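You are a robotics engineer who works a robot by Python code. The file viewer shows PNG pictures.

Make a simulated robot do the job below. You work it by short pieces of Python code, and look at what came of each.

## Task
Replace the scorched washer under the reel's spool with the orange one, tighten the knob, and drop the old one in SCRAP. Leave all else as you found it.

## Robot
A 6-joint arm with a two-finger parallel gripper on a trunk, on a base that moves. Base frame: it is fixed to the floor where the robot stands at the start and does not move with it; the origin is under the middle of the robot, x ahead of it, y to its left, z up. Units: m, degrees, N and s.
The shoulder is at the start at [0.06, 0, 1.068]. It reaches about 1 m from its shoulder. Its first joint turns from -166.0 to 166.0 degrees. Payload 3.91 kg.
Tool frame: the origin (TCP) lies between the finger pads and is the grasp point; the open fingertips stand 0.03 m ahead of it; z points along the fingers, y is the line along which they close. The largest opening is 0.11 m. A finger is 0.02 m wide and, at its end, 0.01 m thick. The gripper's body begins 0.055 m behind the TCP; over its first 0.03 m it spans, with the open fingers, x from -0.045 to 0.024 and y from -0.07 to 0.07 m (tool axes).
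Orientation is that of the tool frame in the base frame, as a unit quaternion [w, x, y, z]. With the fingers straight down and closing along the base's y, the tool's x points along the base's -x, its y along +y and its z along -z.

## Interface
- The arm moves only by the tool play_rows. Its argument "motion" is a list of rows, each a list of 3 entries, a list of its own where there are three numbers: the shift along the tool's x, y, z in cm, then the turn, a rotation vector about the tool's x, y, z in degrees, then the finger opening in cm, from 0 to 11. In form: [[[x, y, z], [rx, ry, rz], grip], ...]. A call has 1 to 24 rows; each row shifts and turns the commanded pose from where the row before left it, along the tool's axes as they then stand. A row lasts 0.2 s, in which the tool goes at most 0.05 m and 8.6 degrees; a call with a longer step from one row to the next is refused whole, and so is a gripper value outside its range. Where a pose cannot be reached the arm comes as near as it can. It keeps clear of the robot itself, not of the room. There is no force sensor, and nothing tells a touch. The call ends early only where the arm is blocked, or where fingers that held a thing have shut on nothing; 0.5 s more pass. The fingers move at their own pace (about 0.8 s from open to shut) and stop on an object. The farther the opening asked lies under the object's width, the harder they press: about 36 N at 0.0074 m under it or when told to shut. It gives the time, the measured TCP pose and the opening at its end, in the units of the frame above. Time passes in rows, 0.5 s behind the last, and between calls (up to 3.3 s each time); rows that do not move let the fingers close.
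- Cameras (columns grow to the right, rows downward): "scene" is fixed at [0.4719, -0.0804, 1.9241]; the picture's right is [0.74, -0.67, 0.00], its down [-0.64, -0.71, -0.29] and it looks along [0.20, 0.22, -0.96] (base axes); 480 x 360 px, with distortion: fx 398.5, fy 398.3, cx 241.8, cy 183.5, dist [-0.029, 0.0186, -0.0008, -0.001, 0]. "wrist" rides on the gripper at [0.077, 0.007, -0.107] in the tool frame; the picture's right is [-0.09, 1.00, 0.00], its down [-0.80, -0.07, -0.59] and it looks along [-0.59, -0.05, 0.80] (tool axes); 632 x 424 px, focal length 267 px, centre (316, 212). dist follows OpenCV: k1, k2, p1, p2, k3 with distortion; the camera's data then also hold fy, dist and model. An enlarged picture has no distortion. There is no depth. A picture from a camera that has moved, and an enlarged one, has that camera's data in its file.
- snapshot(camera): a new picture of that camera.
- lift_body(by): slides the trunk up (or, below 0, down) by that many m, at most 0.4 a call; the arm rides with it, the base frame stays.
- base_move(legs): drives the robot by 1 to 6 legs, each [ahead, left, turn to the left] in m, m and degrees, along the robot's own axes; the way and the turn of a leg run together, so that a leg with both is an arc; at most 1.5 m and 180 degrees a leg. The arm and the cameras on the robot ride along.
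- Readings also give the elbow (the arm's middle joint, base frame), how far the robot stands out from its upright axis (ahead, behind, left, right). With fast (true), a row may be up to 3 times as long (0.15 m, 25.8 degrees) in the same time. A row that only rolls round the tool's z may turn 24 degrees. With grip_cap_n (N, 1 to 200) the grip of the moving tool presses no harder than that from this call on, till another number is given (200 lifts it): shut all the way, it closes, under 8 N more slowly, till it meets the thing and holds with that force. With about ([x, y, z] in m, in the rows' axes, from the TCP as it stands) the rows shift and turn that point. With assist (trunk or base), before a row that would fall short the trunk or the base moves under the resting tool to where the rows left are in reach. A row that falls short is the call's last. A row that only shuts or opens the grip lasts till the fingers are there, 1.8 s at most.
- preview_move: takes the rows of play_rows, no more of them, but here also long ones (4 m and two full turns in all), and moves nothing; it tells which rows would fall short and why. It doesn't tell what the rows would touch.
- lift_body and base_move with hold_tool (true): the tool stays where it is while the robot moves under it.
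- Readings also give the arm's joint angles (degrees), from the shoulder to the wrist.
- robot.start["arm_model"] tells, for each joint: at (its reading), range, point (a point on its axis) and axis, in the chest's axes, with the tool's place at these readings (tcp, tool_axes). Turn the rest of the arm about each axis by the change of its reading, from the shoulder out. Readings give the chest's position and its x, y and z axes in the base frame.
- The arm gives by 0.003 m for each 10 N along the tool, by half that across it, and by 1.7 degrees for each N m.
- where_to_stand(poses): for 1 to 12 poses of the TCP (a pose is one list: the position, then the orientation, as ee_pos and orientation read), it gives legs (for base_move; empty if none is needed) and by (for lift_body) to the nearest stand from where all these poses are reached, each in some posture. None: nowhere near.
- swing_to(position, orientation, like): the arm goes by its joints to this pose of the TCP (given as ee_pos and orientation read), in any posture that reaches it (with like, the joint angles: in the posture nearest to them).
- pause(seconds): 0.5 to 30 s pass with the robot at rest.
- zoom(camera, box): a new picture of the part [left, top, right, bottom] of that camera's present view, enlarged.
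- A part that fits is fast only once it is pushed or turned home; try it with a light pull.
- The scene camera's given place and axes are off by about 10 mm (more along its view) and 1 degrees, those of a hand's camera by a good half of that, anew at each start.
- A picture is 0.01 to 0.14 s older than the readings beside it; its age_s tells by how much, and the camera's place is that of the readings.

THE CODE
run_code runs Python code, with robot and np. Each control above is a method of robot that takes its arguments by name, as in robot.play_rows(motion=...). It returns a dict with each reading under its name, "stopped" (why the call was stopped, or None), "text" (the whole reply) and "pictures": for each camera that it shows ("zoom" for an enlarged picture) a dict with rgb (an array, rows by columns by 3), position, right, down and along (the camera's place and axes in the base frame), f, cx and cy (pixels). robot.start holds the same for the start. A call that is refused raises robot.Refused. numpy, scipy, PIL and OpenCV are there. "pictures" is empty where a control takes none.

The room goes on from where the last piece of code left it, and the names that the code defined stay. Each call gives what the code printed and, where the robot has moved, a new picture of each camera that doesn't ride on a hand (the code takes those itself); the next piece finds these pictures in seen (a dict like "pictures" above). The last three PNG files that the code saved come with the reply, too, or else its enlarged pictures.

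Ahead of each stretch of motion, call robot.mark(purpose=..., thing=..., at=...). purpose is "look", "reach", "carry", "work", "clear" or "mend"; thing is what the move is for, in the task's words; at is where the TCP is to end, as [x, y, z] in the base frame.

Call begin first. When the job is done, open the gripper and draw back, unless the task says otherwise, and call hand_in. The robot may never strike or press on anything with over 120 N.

Request:
begin()

```text
The code runs in /workdir/runs/start0.
t: 0.0
ee_pos: [0.4476, -0.2259, 1.193]
orientation: [0.0, 0.001, 1.0, 0.0]
width: 0.11
joint angles: [21.7, 18.9, 0.0, 78.0, 0.0, 83.1, -21.7]
elbow: [0.1477, -0.0353, 1.4891]
trunk travel left (down, up): [-0.483, 0.057]
robot x, y, heading: [0.0021, 0.0022, 0.0]
stands out: [0.517, 0.28, 0.28, 0.295]
chest position: [0.0006, -0.0006, 1.0675]
chest axes: [[1.0, 0.0, -0.0006], [0.0, 1.0, 0.0005], [0.0006, -0.0005, 1.0]]
at 0 s; pictures: scene
```

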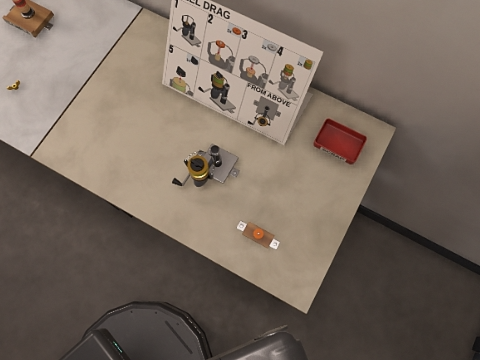

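```python
import numpy as np
from PIL import Image
print({k:(v if k not in('pictures',) else None) for k,v in robot.start.items()})
def save(p,name):
    Image.fromarray(np.asarray(p['rgb']).astype(np.uint8)).save(name)
r=robot.zoom(camera='scene',box=[150,0,340,150]); save(r['pictures']['zoom'],'a.png'); print({k:v for k,v in r['pictures']['zoom'].items() if k!='rgb'}, r['pictures']['zoom']['rgb'].shape)
r=robot.zoom(camera='scene',box=[165,135,245,195]); save(r['pictures']['zoom'],'b.png')
r=robot.zoom(camera='scene',box=[220,205,300,265]); save(r['pictures']['zoom'],'c.png')
```

```text
{'stopped': None, 'text': 't: 0.0\nee_pos: [0.4476, -0.2259, 1.193]\norientation: [0.0, 0.001, 1.0, 0.0]\nwidth: 0.11\njoint angles: [21.7, 18.9, 0.0, 78.0, 0.0, 83.1, -21.7]\nelbow: [0.1477, -0.0353, 1.4891]\ntrunk travel left (down, up): [-0.483, 0.057]\nrobot x, y, heading: [0.0021, 0.0022, 0.0]\nstands out: [0.517, 0.28, 0.28, 0.295]\nchest position: [0.0006, -0.0006, 1.0675]\nchest axes: [[1.0, 0.0, -0.0006], [0.0, 1.0, 0.0005], [0.0006, -0.0005, 1.0]]', 't': 0.0, 'ee_pos': [0.4476, -0.2259, 1.193], 'orientation': [0.0, 0.001, 1.0, 0.0], 'width': 0.11, 'joint angles': [21.7, 18.9, 0.0, 78.0, 0.0, 83.1, -21.7], 'elbow': [0.1477, -0.0353, 1.4891], 'trunk travel left (down, up)': [-0.483, 0.057], 'robot x, y, heading': [0.0021, 0.0022, 0.0], 'stands out': [0.517, 0.28, 0.28, 0.295], 'chest position': [0.0006, -0.0006, 1.0675], 'chest axes': [[1.0, 0.0, -0.0006], [0.0, 1.0, 0.0005], [0.0006, -0.0005, 1.0]], 'pictures': None, 'arm_model': {'at': [21.68, 18.88, 0.0, 78.03, 0.0, 83.09, -21.7], 'range': [[-164.0, 164.0], [-84.0, 118.0], [0.0, 0.0], [2.0, 152.0], [-164.0, 164.0], [-115.0, 115.0], [-172.0, 172.0]], 'point': [[0.0594, 0.0005, -0.1798], [0.0593, 0.0006, 0.0002], [0.098, -0.0148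, 0.1223], [0.1443, -0.0331, 0.4233], [0.2451, -0.0732, 0.3599], [0.4469, -0.2235, 0.3307], [0.4469, -0.2235, 0.2607]], 'axis': [[0.0006, -0.0005, -1.0], [0.3695, 0.9292, -0.0003], [0.0, 0.0, 0.0], [0.3695, 0.9292, -0.0003], [0.9226, -0.3669, -0.1194], [0.3695, 0.9292, -0.0003], [0.0006, -0.0006, -1.0]], 'slides': [False, False, False, False, False, False, False], 'tcp': [0.447, -0.2236, 0.1257], 'tool_axes': [[-1.0, -0.0002, -0.0006], [-0.0002, 1.0, -0.0006], [0.0006, -0.0006, -1.0]]}}
{'position': array([ 0.4719, -0.0804,  1.9241]), 'right': array([ 0.7403, -0.6723,  0.    ]), 'down': array([-0.6425, -0.7074, -0.2945]), 'along': array([ 0.198 ,  0.218 , -0.9556]), 'f': 944.6, 'cx': 231.8, 'cy': 437.7, 'age_s': 0.038} (358, 480, 3)
at 0 s; pictures: a.png, b.png, c.png
```

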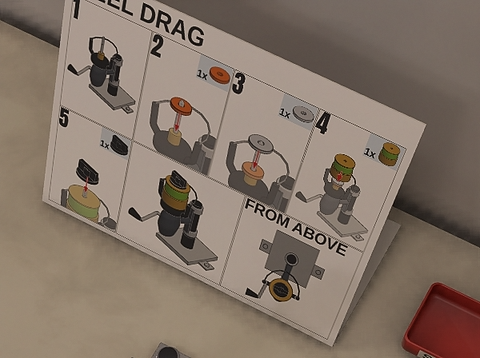

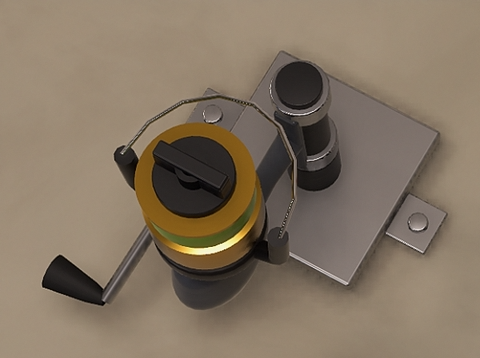

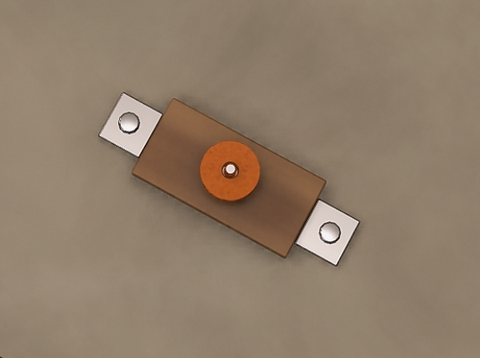

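```python
def zs(box,name,cam='scene',scale=2):
    r=robot.zoom(camera=cam,box=box); p=r['pictures']['zoom']
    im=Image.fromarray(np.asarray(p['rgb']).astype(np.uint8))
    if scale!=1: im=im.resize((im.width*scale,im.height*scale),Image.LANCZOS)
    im.save(name); return p
zs([160,0,245,64],'a.png');zs([232,25,317,104],'b.png');zs([160,45,245,115],'c.png')
```

```text
at 0 s; pictures: a.png, b.png, c.png
```

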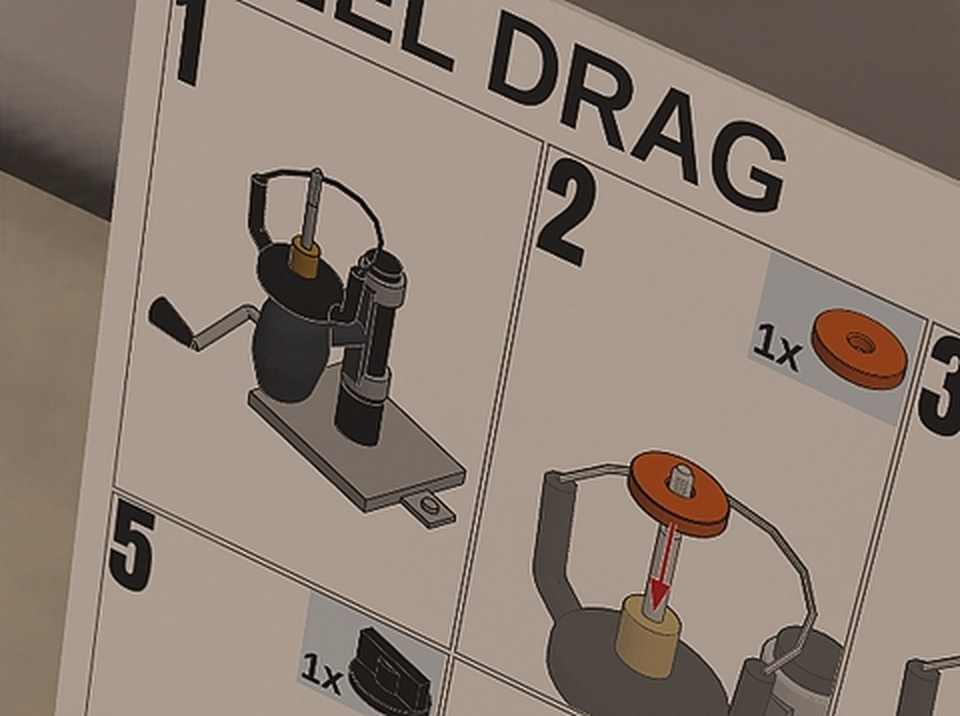

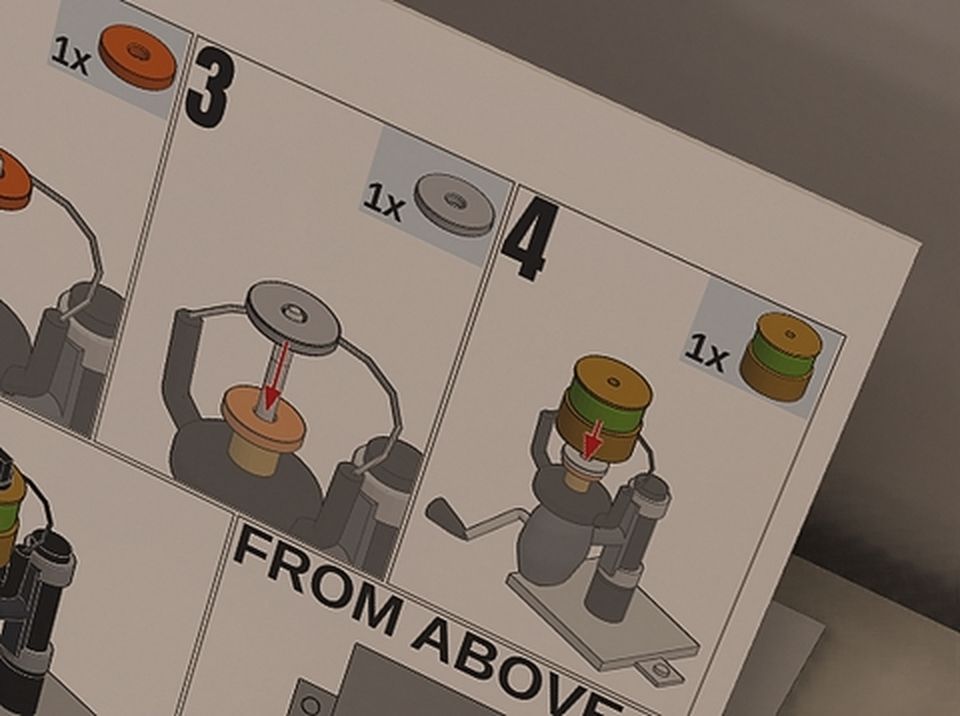

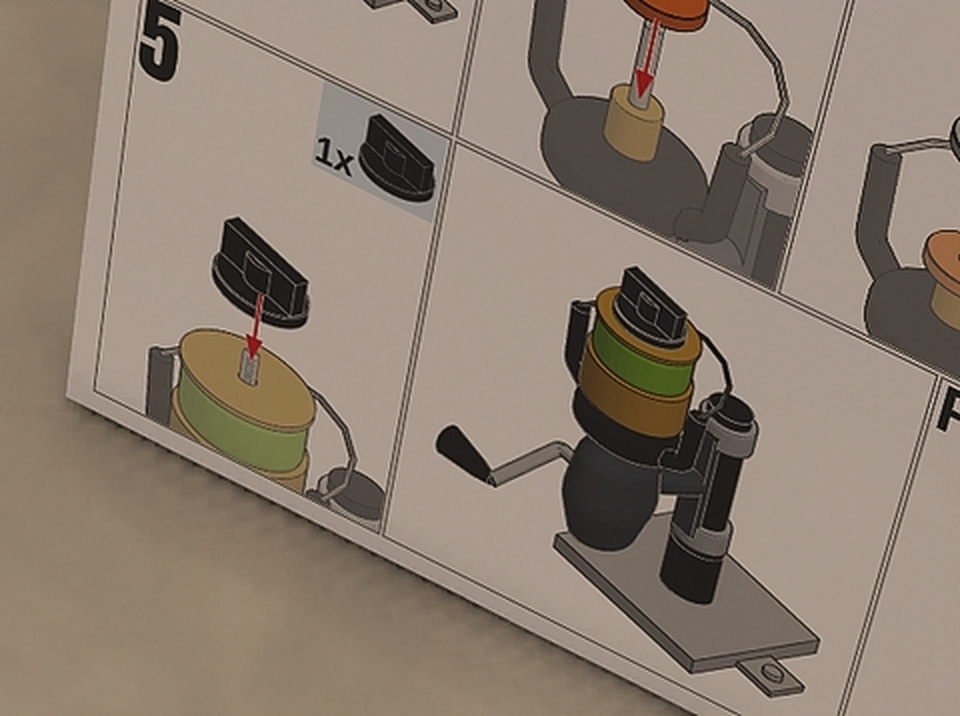

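```python
r=robot.snapshot(camera='wrist'); W0=r['pictures']['wrist']; print({k:v for k,v in W0.items() if k!='rgb'})
Image.fromarray(W0['rgb']).resize((1264,848),Image.LANCZOS).save('a.png')
zs([300,110,380,170],'b.png');zs([230,80,310,145],'c.png')
S0=robot.start['pictures']['scene']; print({k:v for k,v in S0.items() if k!='rgb'})
```

```text
{'position': array([ 0.373 , -0.2174,  1.2998]), 'right': array([ 8.780e-02,  9.961e-01, -7.000e-04]), 'down': array([ 0.802 , -0.0702,  0.5932]), 'along': array([ 0.5909, -0.0526, -0.805 ]), 'f': 267.1, 'cx': 316.0, 'cy': 212.0, 'age_s': 0.025}
{'position': array([ 0.4719, -0.0804,  1.9241]), 'right': array([ 0.7403, -0.6723,  0.    ]), 'down': array([-0.6425, -0.7074, -0.2945]), 'along': array([ 0.198 ,  0.218 , -0.9556]), 'f': 398.5, 'cx': 241.8, 'cy': 183.5, 'fy': 398.3, 'dist': array([-0.029 ,  0.0186, -0.0008, -0.001 ,  0.    ]), 'model': 'radial', 'age_s': 0.038}
at 0 s; pictures: a.png, b.png, c.png
```

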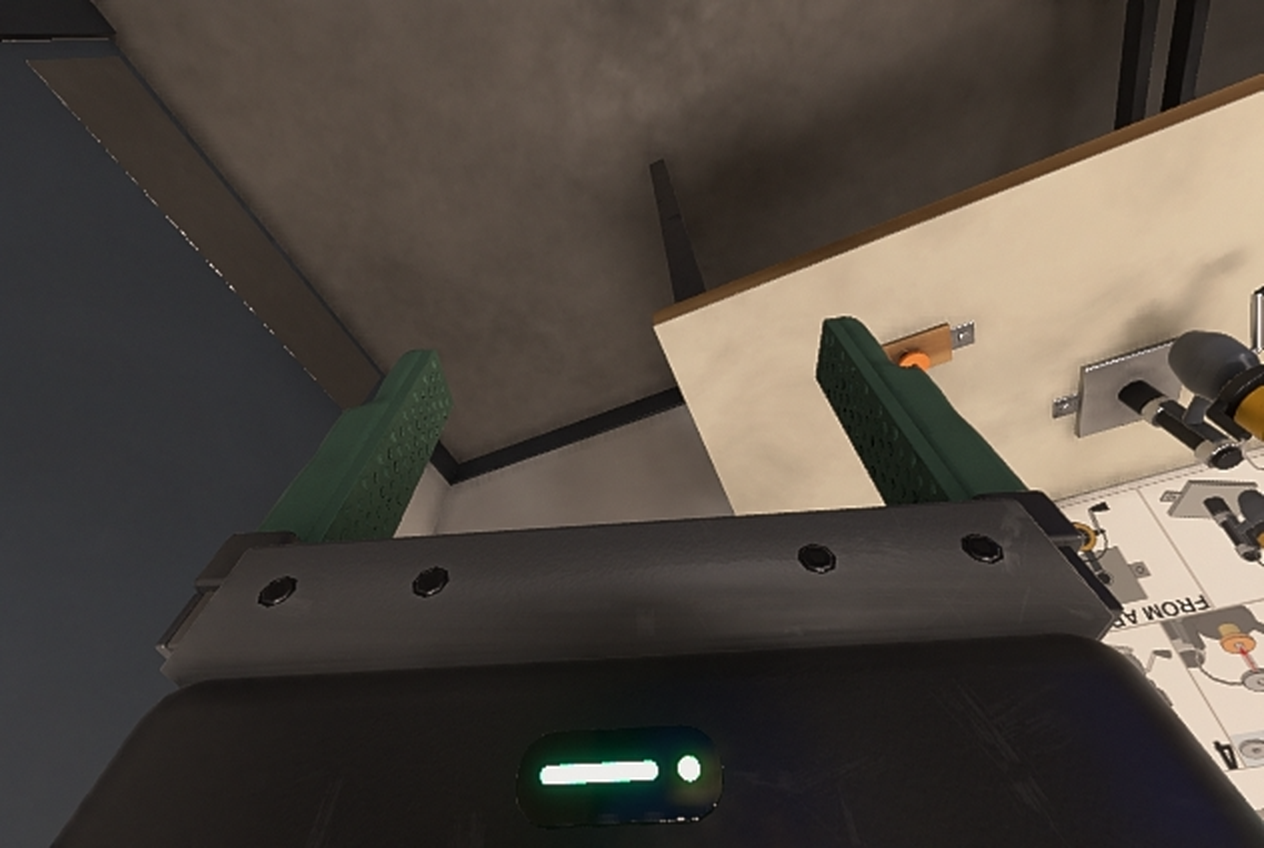

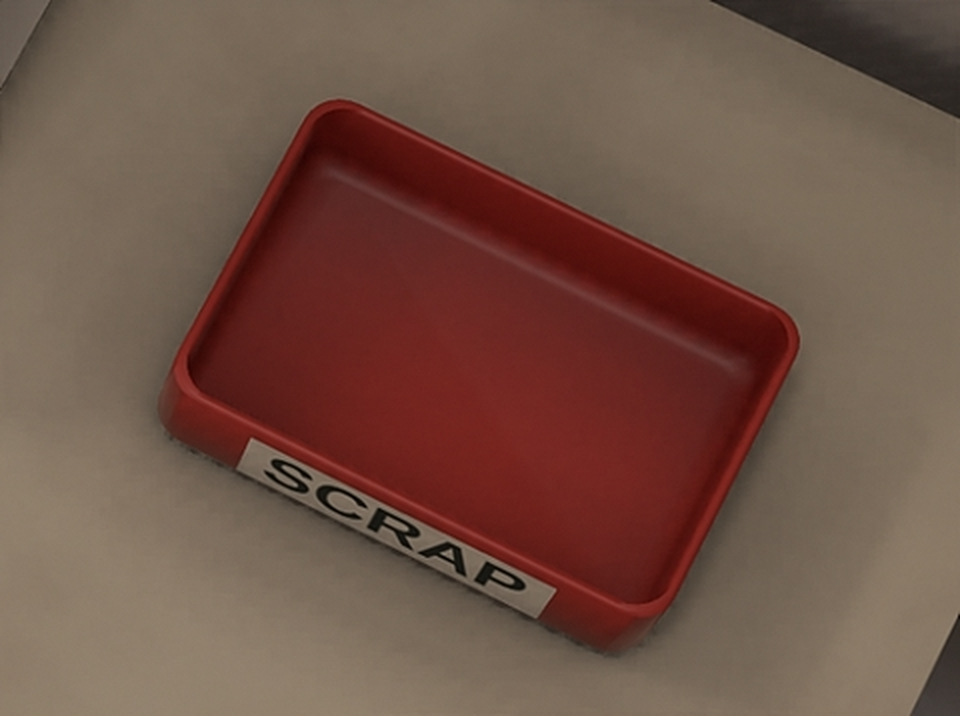

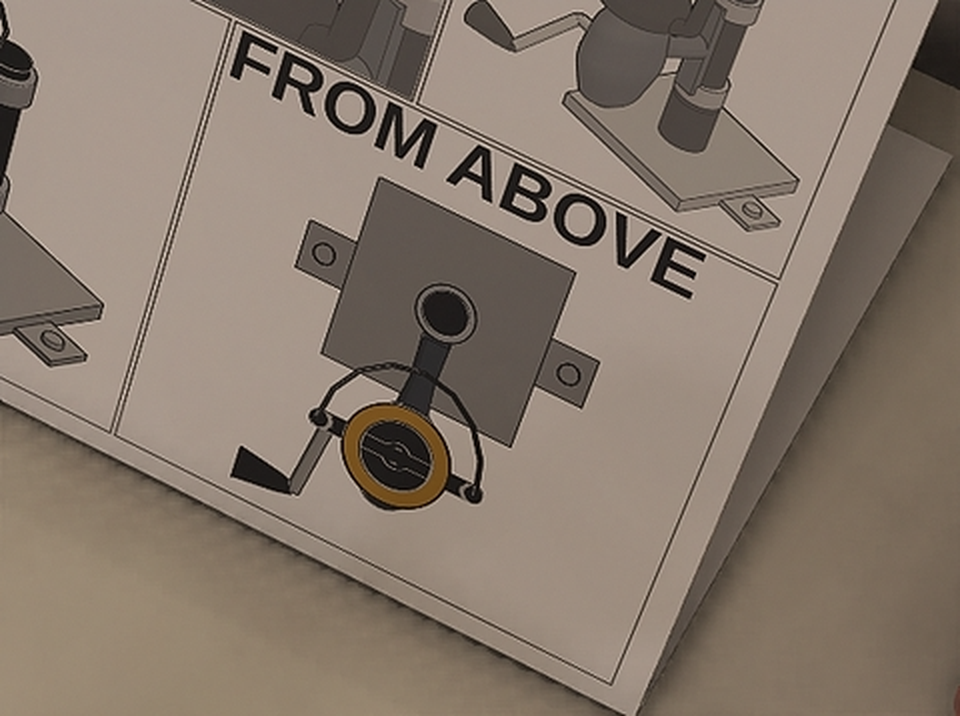

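```python
Wz1=zs([512,130,632,250],'a.png',cam='wrist')
Wz2=zs([420,140,510,200],'b.png',cam='wrist')
Sz1=zs([165,135,245,195],'c.png')
for p in (Wz1,Wz2,Sz1): print({k:v for k,v in p.items() if k!='rgb'},p['rgb'].shape)
```

```text
{'position': array([ 0.373 , -0.2174,  1.2998]), 'right': array([ 8.780e-02,  9.961e-01, -7.000e-04]), 'down': array([ 0.802 , -0.0702,  0.5932]), 'along': array([ 0.5909, -0.0526, -0.805 ]), 'f': 943.9, 'cx': -484.5, 'cy': 289.7, 'age_s': 0.025} (424, 632, 3)
{'position': array([ 0.373 , -0.2174,  1.2998]), 'right': array([ 8.780e-02,  9.961e-01, -7.000e-04]), 'down': array([ 0.802 , -0.0702,  0.5932]), 'along': array([ 0.5909, -0.0526, -0.805 ]), 'f': 1875.9, 'cx': -730.3, 'cy': 506.9, 'age_s': 0.025} (424, 632, 3)
{'position': array([ 0.4719, -0.0804,  1.9241]), 'right': array([ 0.7403, -0.6723,  0.    ]), 'down': array([-0.6425, -0.7074, -0.2945]), 'along': array([ 0.198 ,  0.218 , -0.9556]), 'f': 2378.7, 'cx': 459.9, 'cy': 289.6, 'age_s': 0.038} (358, 480, 3)
at 0 s; pictures: a.png, b.png, c.png
```

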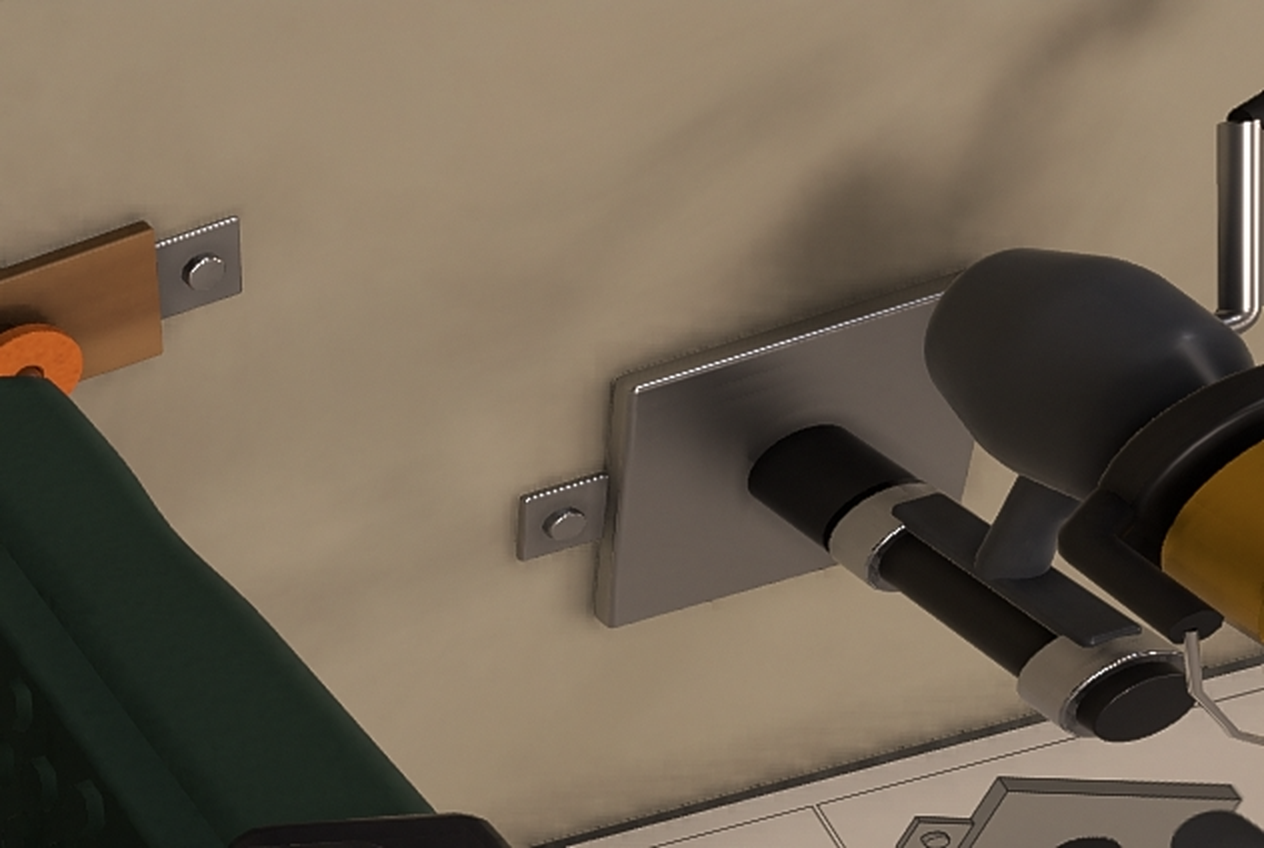

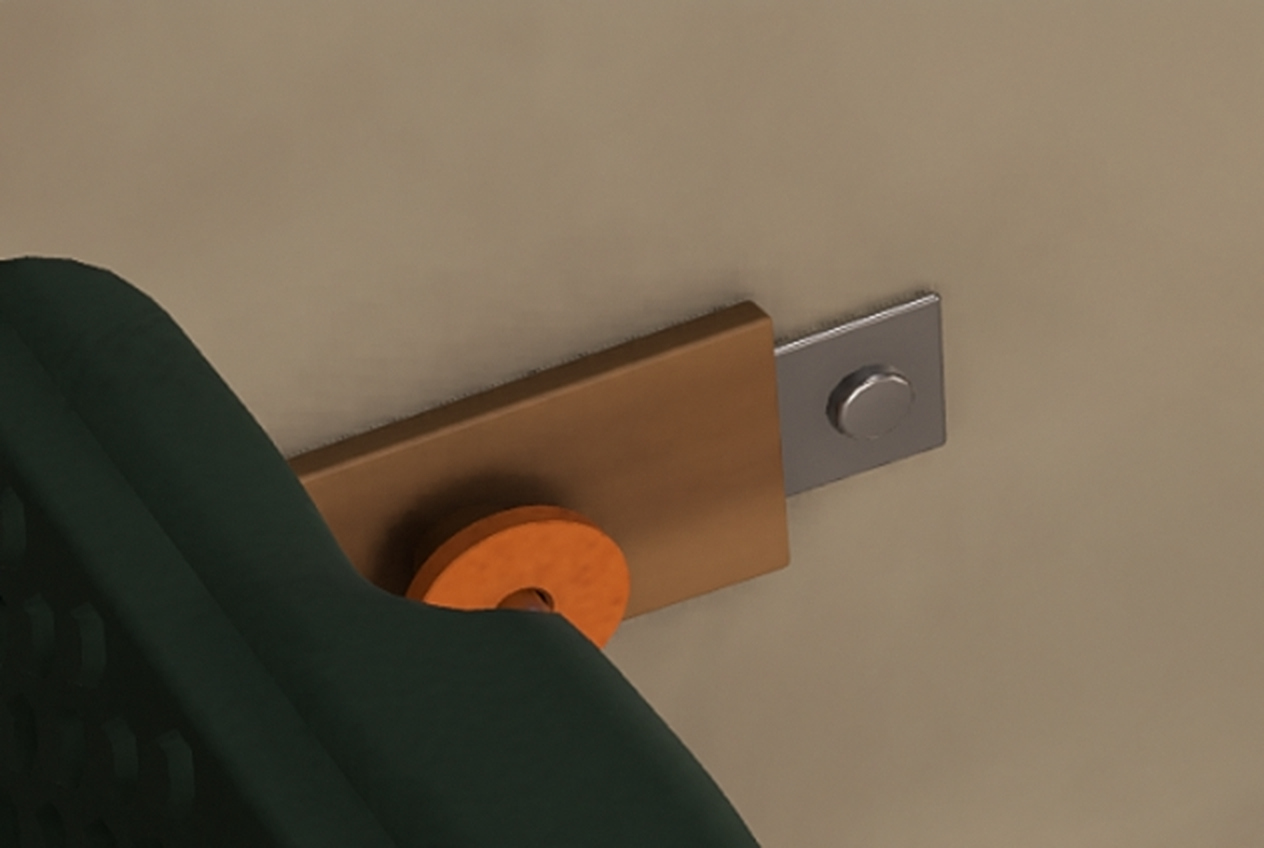

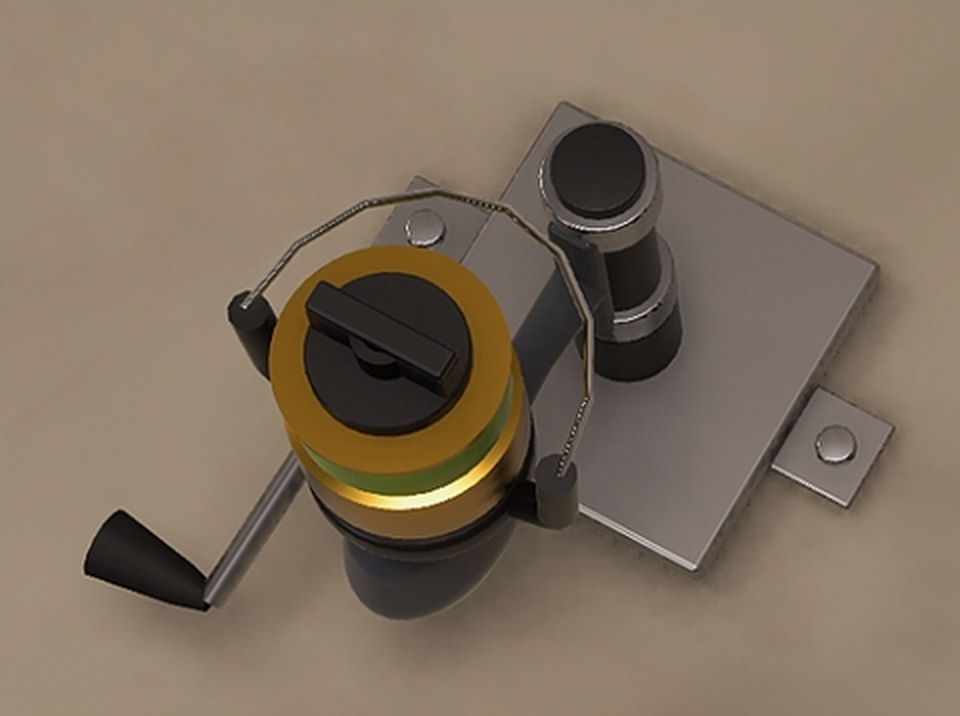

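```python
from scipy.spatial.transform import Rotation as Rot
import cv2
def ray(p,u,v,s=2):
    u=u/s; v=v/s
    if 'dist' in p:
        K=np.array([[p['f'],0,p['cx']],[0,p.get('fy',p['f']),p['cy']],[0,0,1]])
        x,y=cv2.undistortPoints(np.array([[[u,v]]],float),K,np.array(p['dist']))[0,0]
    else:
        x=(u-p['cx'])/p['f']; y=(v-p['cy'])/p['f']
    d=np.array(p['right'])*x+np.array(p['down'])*y+np.array(p['along'])
    return np.array(p['position'],float),d/np.linalg.norm(d)
def tri(*rays):
    A=np.zeros((3,3));b=np.zeros(3)
    for o,d in rays:
        M=np.eye(3)-np.outer(d,d);A+=M;b+=M@o
    x=np.linalg.solve(A,b)
    return x,[float(np.linalg.norm(np.cross(x-o,d))) for o,d in rays]
def onz(r,z):
    o,d=r; return o+d*(z-o[2])/d[2]
def proj(p,X,s=2):
    d=np.array(X)-p['position']; z=d@p['along']
    return np.array([(d@p['right']/z*p['f']+p['cx'])*s,(d@p['down']/z*p['f']+p['cy'])*s])
np.set_printoptions(precision=4,suppress=True)
Sz2=zs([220,205,300,265],'c.png')
print('bolt reel',tri(ray(Wz1,567,525),ray(Sz1,835,443)))
print('plate corner near',tri(ray(Wz1,636,390),ray(Sz1,694,568)))
print('plate corner far',tri(ray(Wz1,612,627),ray(Sz1,877,265)))
print('post top',tri(ray(Wz1,1142,706),ray(Sz1,597,167)))
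print('bail arm',tri(ray(Wz1,1195,628),ray(Sz1,557,471)))
print('stand bolt',tri(ray(Wz2,875,406),ray(Sz2,257,245)))
print('orange',tri(ray(Wz2,520,612),ray(Sz2,460,341)))
print('table corner',tri(ray(W0,655,325),ray(S0,307,312,1)))
```

```text
bolt reel (array([0.7072, 0.1945, 0.8606]), [0.009390996556557077, 0.009390996556557007])
plate corner near (array([0.662 , 0.1938, 0.862 ]), [0.009132031158920428, 0.00913203115892041])
plate corner far (array([0.7442, 0.2201, 0.8628]), [0.009711834524498931, 0.009711834524499034])
post top (array([0.689 , 0.2485, 0.9664]), [0.009480091304523696, 0.009480091304523859])
bail arm (array([0.6298, 0.1904, 1.0072]), [0.008587510601364798, 0.00858751060136484])
stand bolt (array([0.6172, 0.0691, 0.8621]), [0.008241846031596054, 0.00824184603159602])
orange (array([0.6327, 0.0197, 0.8816]), [0.008028024809552782, 0.008028024809552755])
table corner (array([ 0.5871, -0.2101,  0.8561]), [0.006076519240702393, 0.006076519240702373])
at 0 s; pictures: c.png
```

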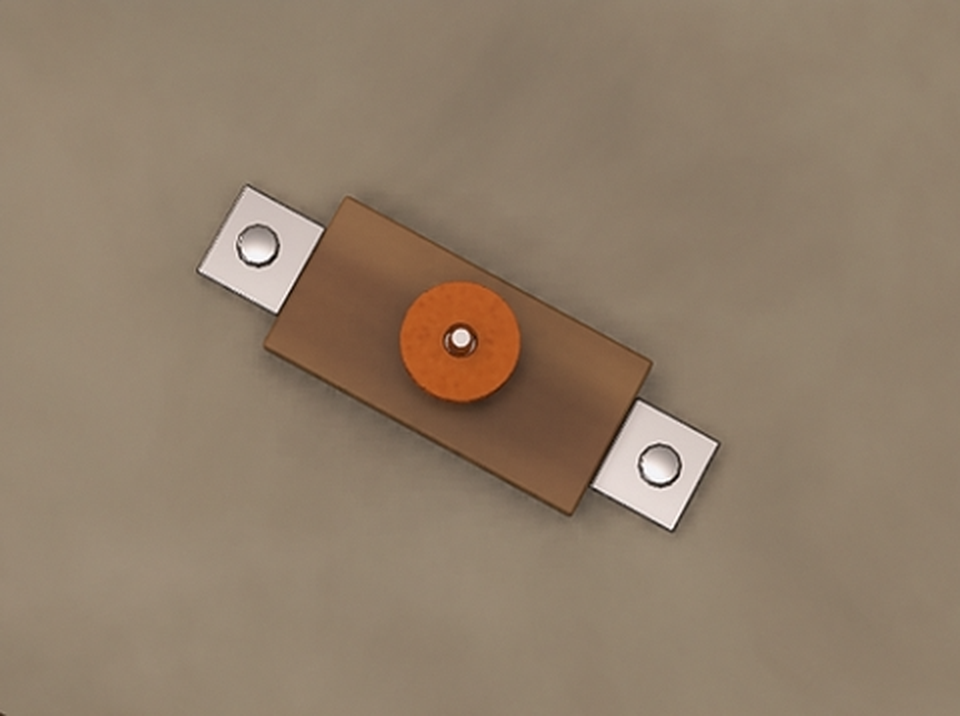

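```python
for i in range(2):
    r=robot.snapshot(camera='wrist'); print(r['text']); print({k:v for k,v in r.items() if k not in('pictures','text')}); print(r['pictures']['wrist']['position'])
FL=zs([110,160,260,280],'a.png',cam='wrist')
FR=zs([385,145,535,265],'b.png',cam='wrist')
for z in (1.02,1.03,1.04): print(onz(ray(Sz1,383,328),z), onz(ray(Sz1,392,358),z-0.015))
print('bin',onz(ray(S0,340,140,1),0.88))
```

```text
taken
{'stopped': None, 'taken': ''}
[ 0.373  -0.2174  1.2998]
taken
{'stopped': None, 'taken': ''}
[ 0.373  -0.2174  1.2998]
[0.6146 0.2381 1.02  ] [0.6141 0.2372 1.005 ]
[0.613  0.2346 1.03  ] [0.6126 0.2337 1.015 ]
[0.6115 0.2311 1.04  ] [0.611  0.2303 1.025 ]
bin [0.9821 0.0658 0.88  ]
at 0 s; pictures: a.png, b.png
```

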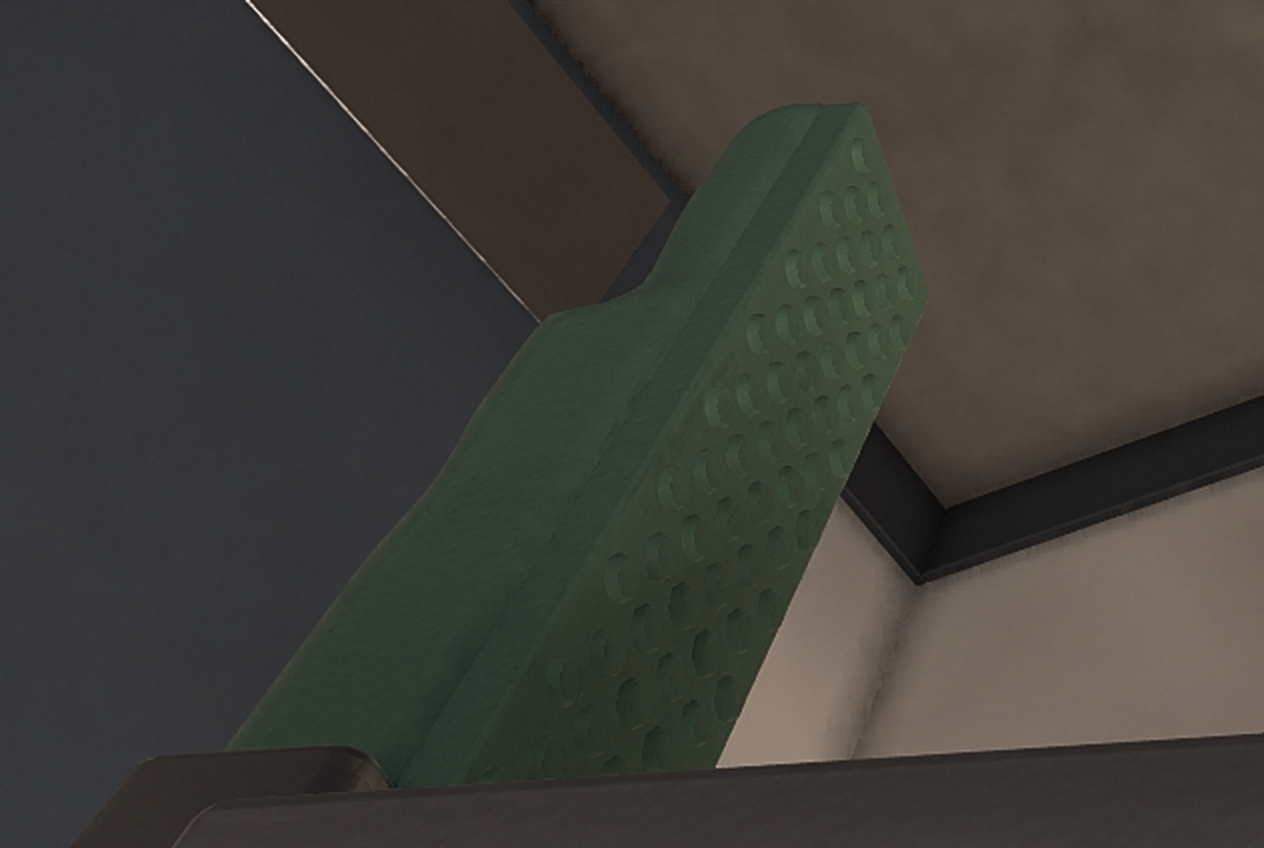

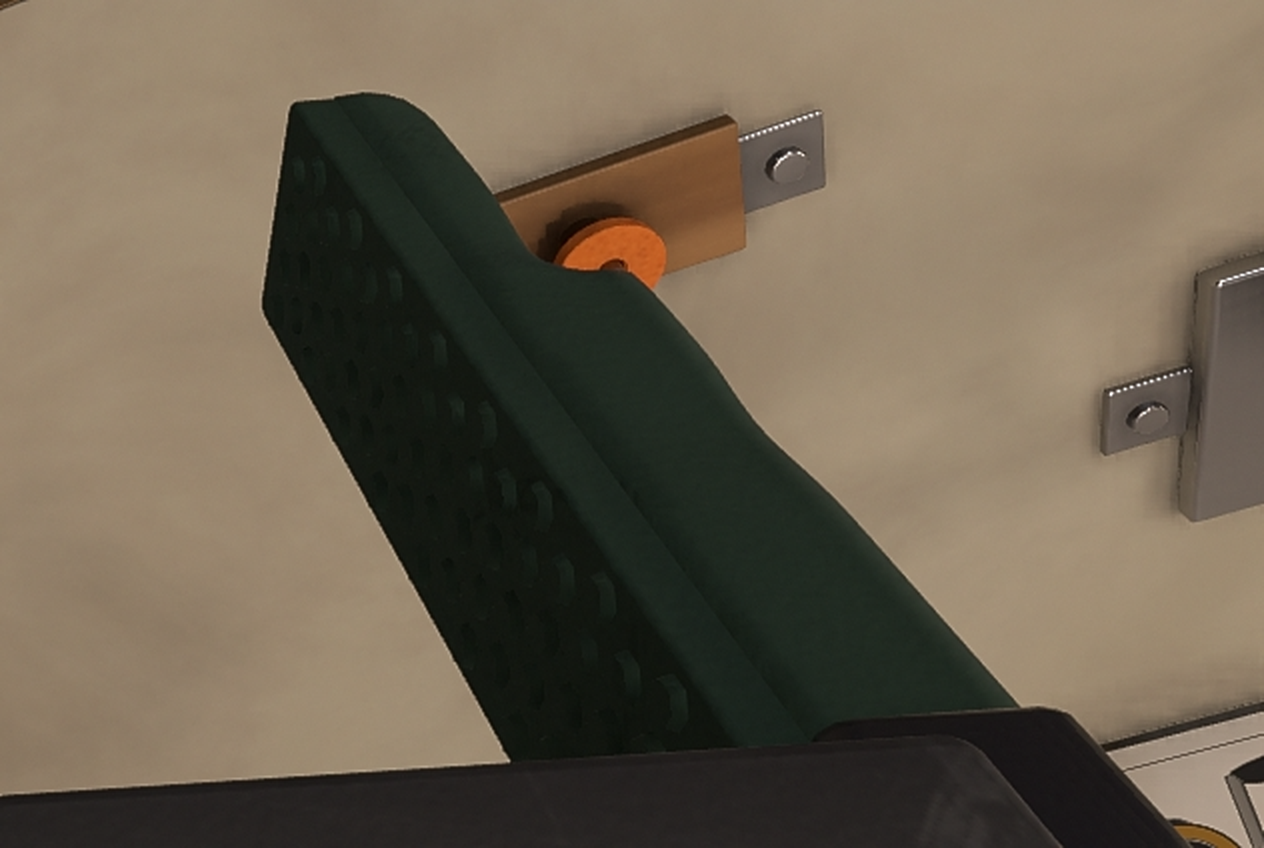

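```python
def q2R(q): return Rot.from_quat([q[1],q[2],q[3],q[0]]).as_matrix()
R0=q2R(robot.start['orientation']);p0=np.array(robot.start['ee_pos'])
Rc_nom=R0.T@np.array([W0['right'],W0['down'],W0['along']]).T
print(Rc_nom, R0.T@(W0['position']-p0))
tc_nom=np.array([0.077,0.007,-0.107])
def tray(p,u,v,s=2,Rc=None,tc=None):
    Rc=Rc_nom if Rc is None else Rc; tc=tc_nom if tc is None else tc
    d=Rc@np.array([(u/s-p['cx'])/p['f'],(v/s-p['cy'])/p['f'],1]); return tc,d/np.linalg.norm(d)
def ony(r,y):
    o,d=r; return o+d*(y-o[1])/d[1]
for p,u,v,y in [(FL,864,103,-.055),(FL,929,298,-.055),(FR,291,103,.055),(FR,262,310,.055),(FL,718,768,-.055),(FL,466,783,-.055),(FR,511,762,.055),(FR,735,745,.055)]:
    print(onz(tray(p,u,v),0.03),ony(tray(p,u,v),y))
```

```text
[[-0.0858 -0.8021 -0.591 ]
 [ 0.9963 -0.0686 -0.0514]
 [ 0.0007 -0.5932  0.805 ]] [ 0.0746  0.0084 -0.1068]
[ 0.008 -0.056  0.03 ] [ 0.009  -0.055   0.0279]
[-0.0113 -0.0561  0.03  ] [-0.0098 -0.055   0.0276]
[0.008  0.0544 0.03  ] [0.0072 0.055  0.0316]
[-0.0111  0.0544  0.03  ] [-0.0123  0.055   0.0318]
[-0.0689 -0.0958  0.03  ] [-0.011  -0.055  -0.0243]
[-0.0689 -0.1236  0.03  ] [ 0.0077 -0.055  -0.042 ]
[-0.0676  0.0858  0.03  ] [-0.011   0.055  -0.0236]
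[-0.0671  0.1079  0.03  ] [ 0.0084  0.055  -0.0418]
at 0 s; pictures: none, as the robot has not moved
```

```python
from scipy.spatial.transform import Slerp
Rdown=np.diag([-1.,1.,-1.])
def Ryaw(y): return Rot.from_euler('z',y,degrees=True).as_matrix()@Rdown
def yawof(R): return np.degrees(np.arctan2(-R[1,0],-R[0,0]))
class St: pass
st=St(); st.p=p0.copy(); st.R=R0.copy(); st.g=11.0; st.last=robot.start; st.yaw=yawof(R0)
LOG=[]
def rows_for(poses):
    p,R=st.p.copy(),st.R.copy(); rows=[]
    for (q,S,g) in poses:
        rows.append([[float(x) for x in R.T@(q-p)*100],[float(x) for x in Rot.from_matrix(R.T@S).as_rotvec(degrees=True)],float(g)])
        p,R=np.array(q),S
    return rows
def report(r):
    R=q2R(r['orientation'])
    print('t',r['t'],'stop',r['stopped'],'pos',r['ee_pos'],'cmd',st.p,'d_mm',((np.array(r['ee_pos'])-st.p)*1000).round(1),'yaw %.2f'%yawof(R),'rot err',Rot.from_matrix(R@st.R.T).as_rotvec(degrees=True).round(2),'w',r['width'],'J',r['joint angles'])
def play(poses,**kw):
    rows=rows_for(poses)
    r=robot.play_rows(motion=rows,**kw)
    st.p,st.R,st.g=np.array(poses[-1][0],float),poses[-1][1],poses[-1][2]; st.last=r
    LOG.append((st.p.copy(),st.R.copy(),{k:v for k,v in r.items() if k!='pictures'}))
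    report(r); return r
def smooth(s): return s*s*(3-2*s)
def line(p,yaw,g,n,ease=True):
    p=np.array(p,float); out=[]
    for i in range(1,n+1):
        s=i/n; s=0.4*s+0.6*smooth(s) if ease else s
        out.append((st.p+(p-st.p)*s,Ryaw(st.yaw+(yaw-st.yaw)*s),st.g+(g-st.g)*s))
    return out
def go(p,yaw=None,g=None,n=5,**kw):
    yaw=st.yaw if yaw is None else yaw; g=st.g if g is None else g
    r=play(line(p,yaw,g,n),**kw); st.yaw=yaw; return r
def tag(p):
    p['ee']=np.array(st.last['ee_pos']); p['R']=q2R(st.last['orientation']); p['cp']=st.p.copy(); p['cR']=st.R.copy(); p['w']=st.last['width']; return p
def wsnap(name='a.png'):
    p=tag(robot.snapshot(camera='wrist')['pictures']['wrist'])
    if name: Image.fromarray(p['rgb']).resize((1264,848),Image.LANCZOS).save(name)
    return p
for p in (W0,Wz1,Wz2,FL,FR): tag(p)
robot.mark(purpose='reach',thing='knob',at=[0.615,0.235,1.05])
r=go([0.565,0.10,1.17],yaw=-35,g=6,n=10)
print(r['text'], r['pictures'].keys())
W1=wsnap(); print(W1['R'].T@(W1['position']-W1['ee']))
```

```text
t 3.1 stop None pos [0.5639, 0.1016, 1.169] cmd [0.565 0.1   1.17 ] d_mm [-1.1  1.6 -1. ] yaw -34.80 rot err [-0.01  0.36  0.2 ] w 0.0601 J [-18.6, 28.3, 0.0, 69.0, 0.1, 83.0, 53.4]
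t: 3.1
ee_pos: [0.5639, 0.1016, 1.169]
orientation: [-0.003, 0.299, 0.954, -0.001]
width: 0.0601
joint angles: [-18.6, 28.3, 0.0, 69.0, 0.1, 83.0, 53.4]
elbow: [0.2122, 0.0532, 1.4706]
joints allow a turn about the tool's z of: [110.0, -220.0]
trunk travel left (down, up): [-0.483, 0.057]
robot x, y, heading: [0.0021, 0.0022, 0.0]
stands out: [0.617, 0.28, 0.28, 0.28]
chest position: [0.0013, 0.001, 1.0679]
chest axes: [[1.0, 0.0, -0.001], [0.0, 1.0, -0.0004], [0.001, 0.0004, 1.0]] dict_keys([])
[ 0.0764  0.0076 -0.108 ]
at 3 s; pictures: scene, a.png
```

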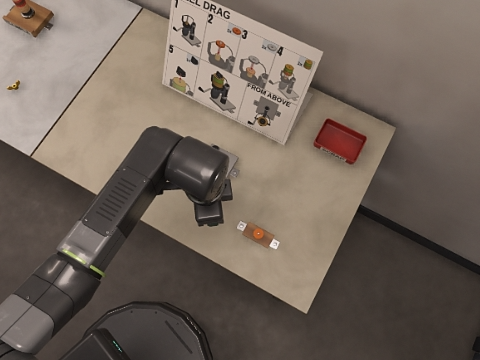

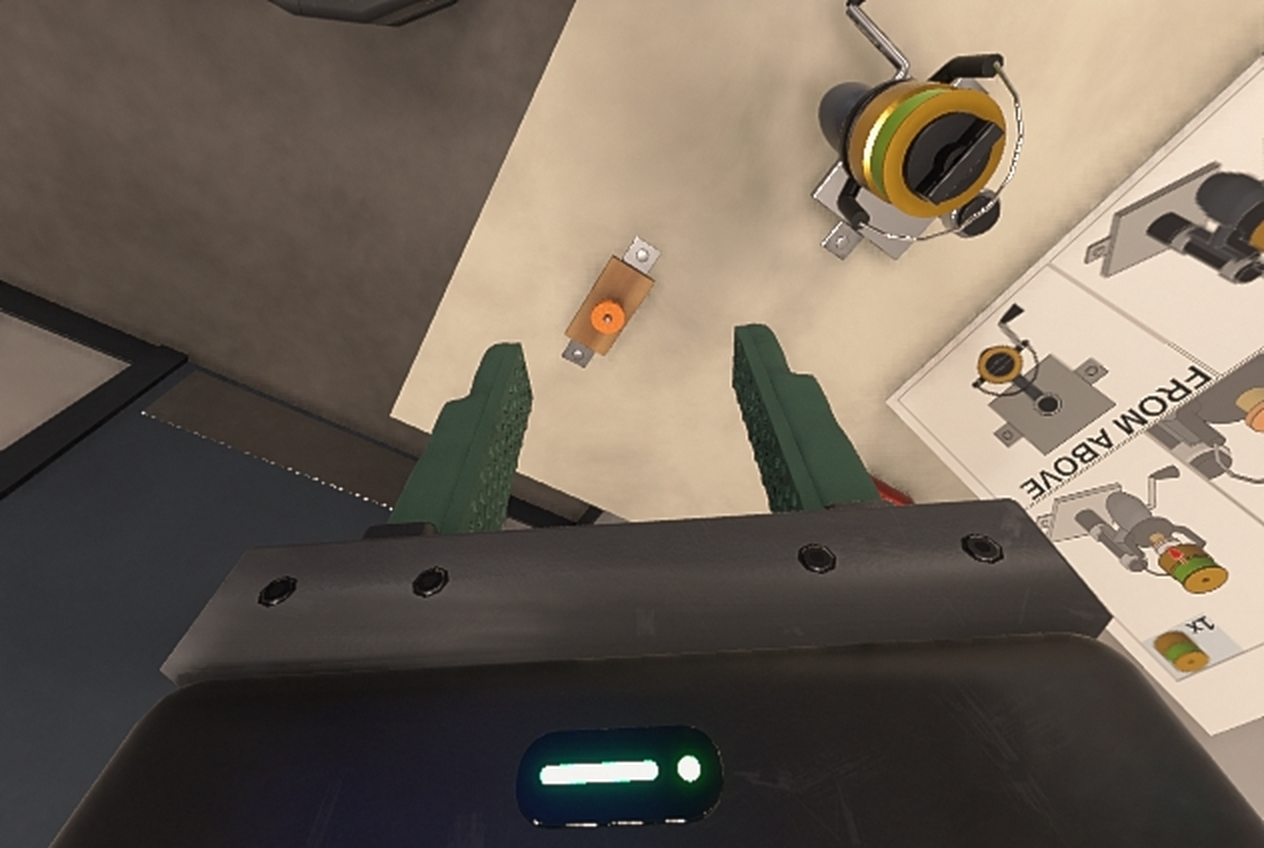

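```python
def camR(p): 
    M=np.array([p['right'],p['down'],p['along']]).T; U,_,Vt=np.linalg.svd(M); return U@Vt
def tcp_from(p):
    R=camR(p)@Rc_nom.T; return p['position']-R@tc_nom,R
for p in (W0,W1):
    t,R=tcp_from(p); print(t,p['ee'],p['cp'],Rot.from_matrix(R@p['cR'].T).as_rotvec(degrees=True))
def wz(box,name): return tag(zs(box,name,cam='wrist'))
W1a=wz([385,15,555,135],'a.png')
W1b=wz([255,112,361,188],'b.png')
W1c=wz([240,150,390,250],'c.png')
print(W1a['position'],W1['position'])
```

```text
[ 0.45   -0.2246  1.1928] [ 0.4476 -0.2259  1.193 ] [ 0.4476 -0.2259  1.193 ] [-0. -0.  0.]
[0.565  0.1016 1.1703] [0.5639 0.1016 1.169 ] [0.565 0.1   1.17 ] [-0.0465  0.1769  0.1209]
[0.5062 0.1515 1.2774] [0.5062 0.1515 1.2774]
at 3 s; pictures: a.png, b.png, c.png
```

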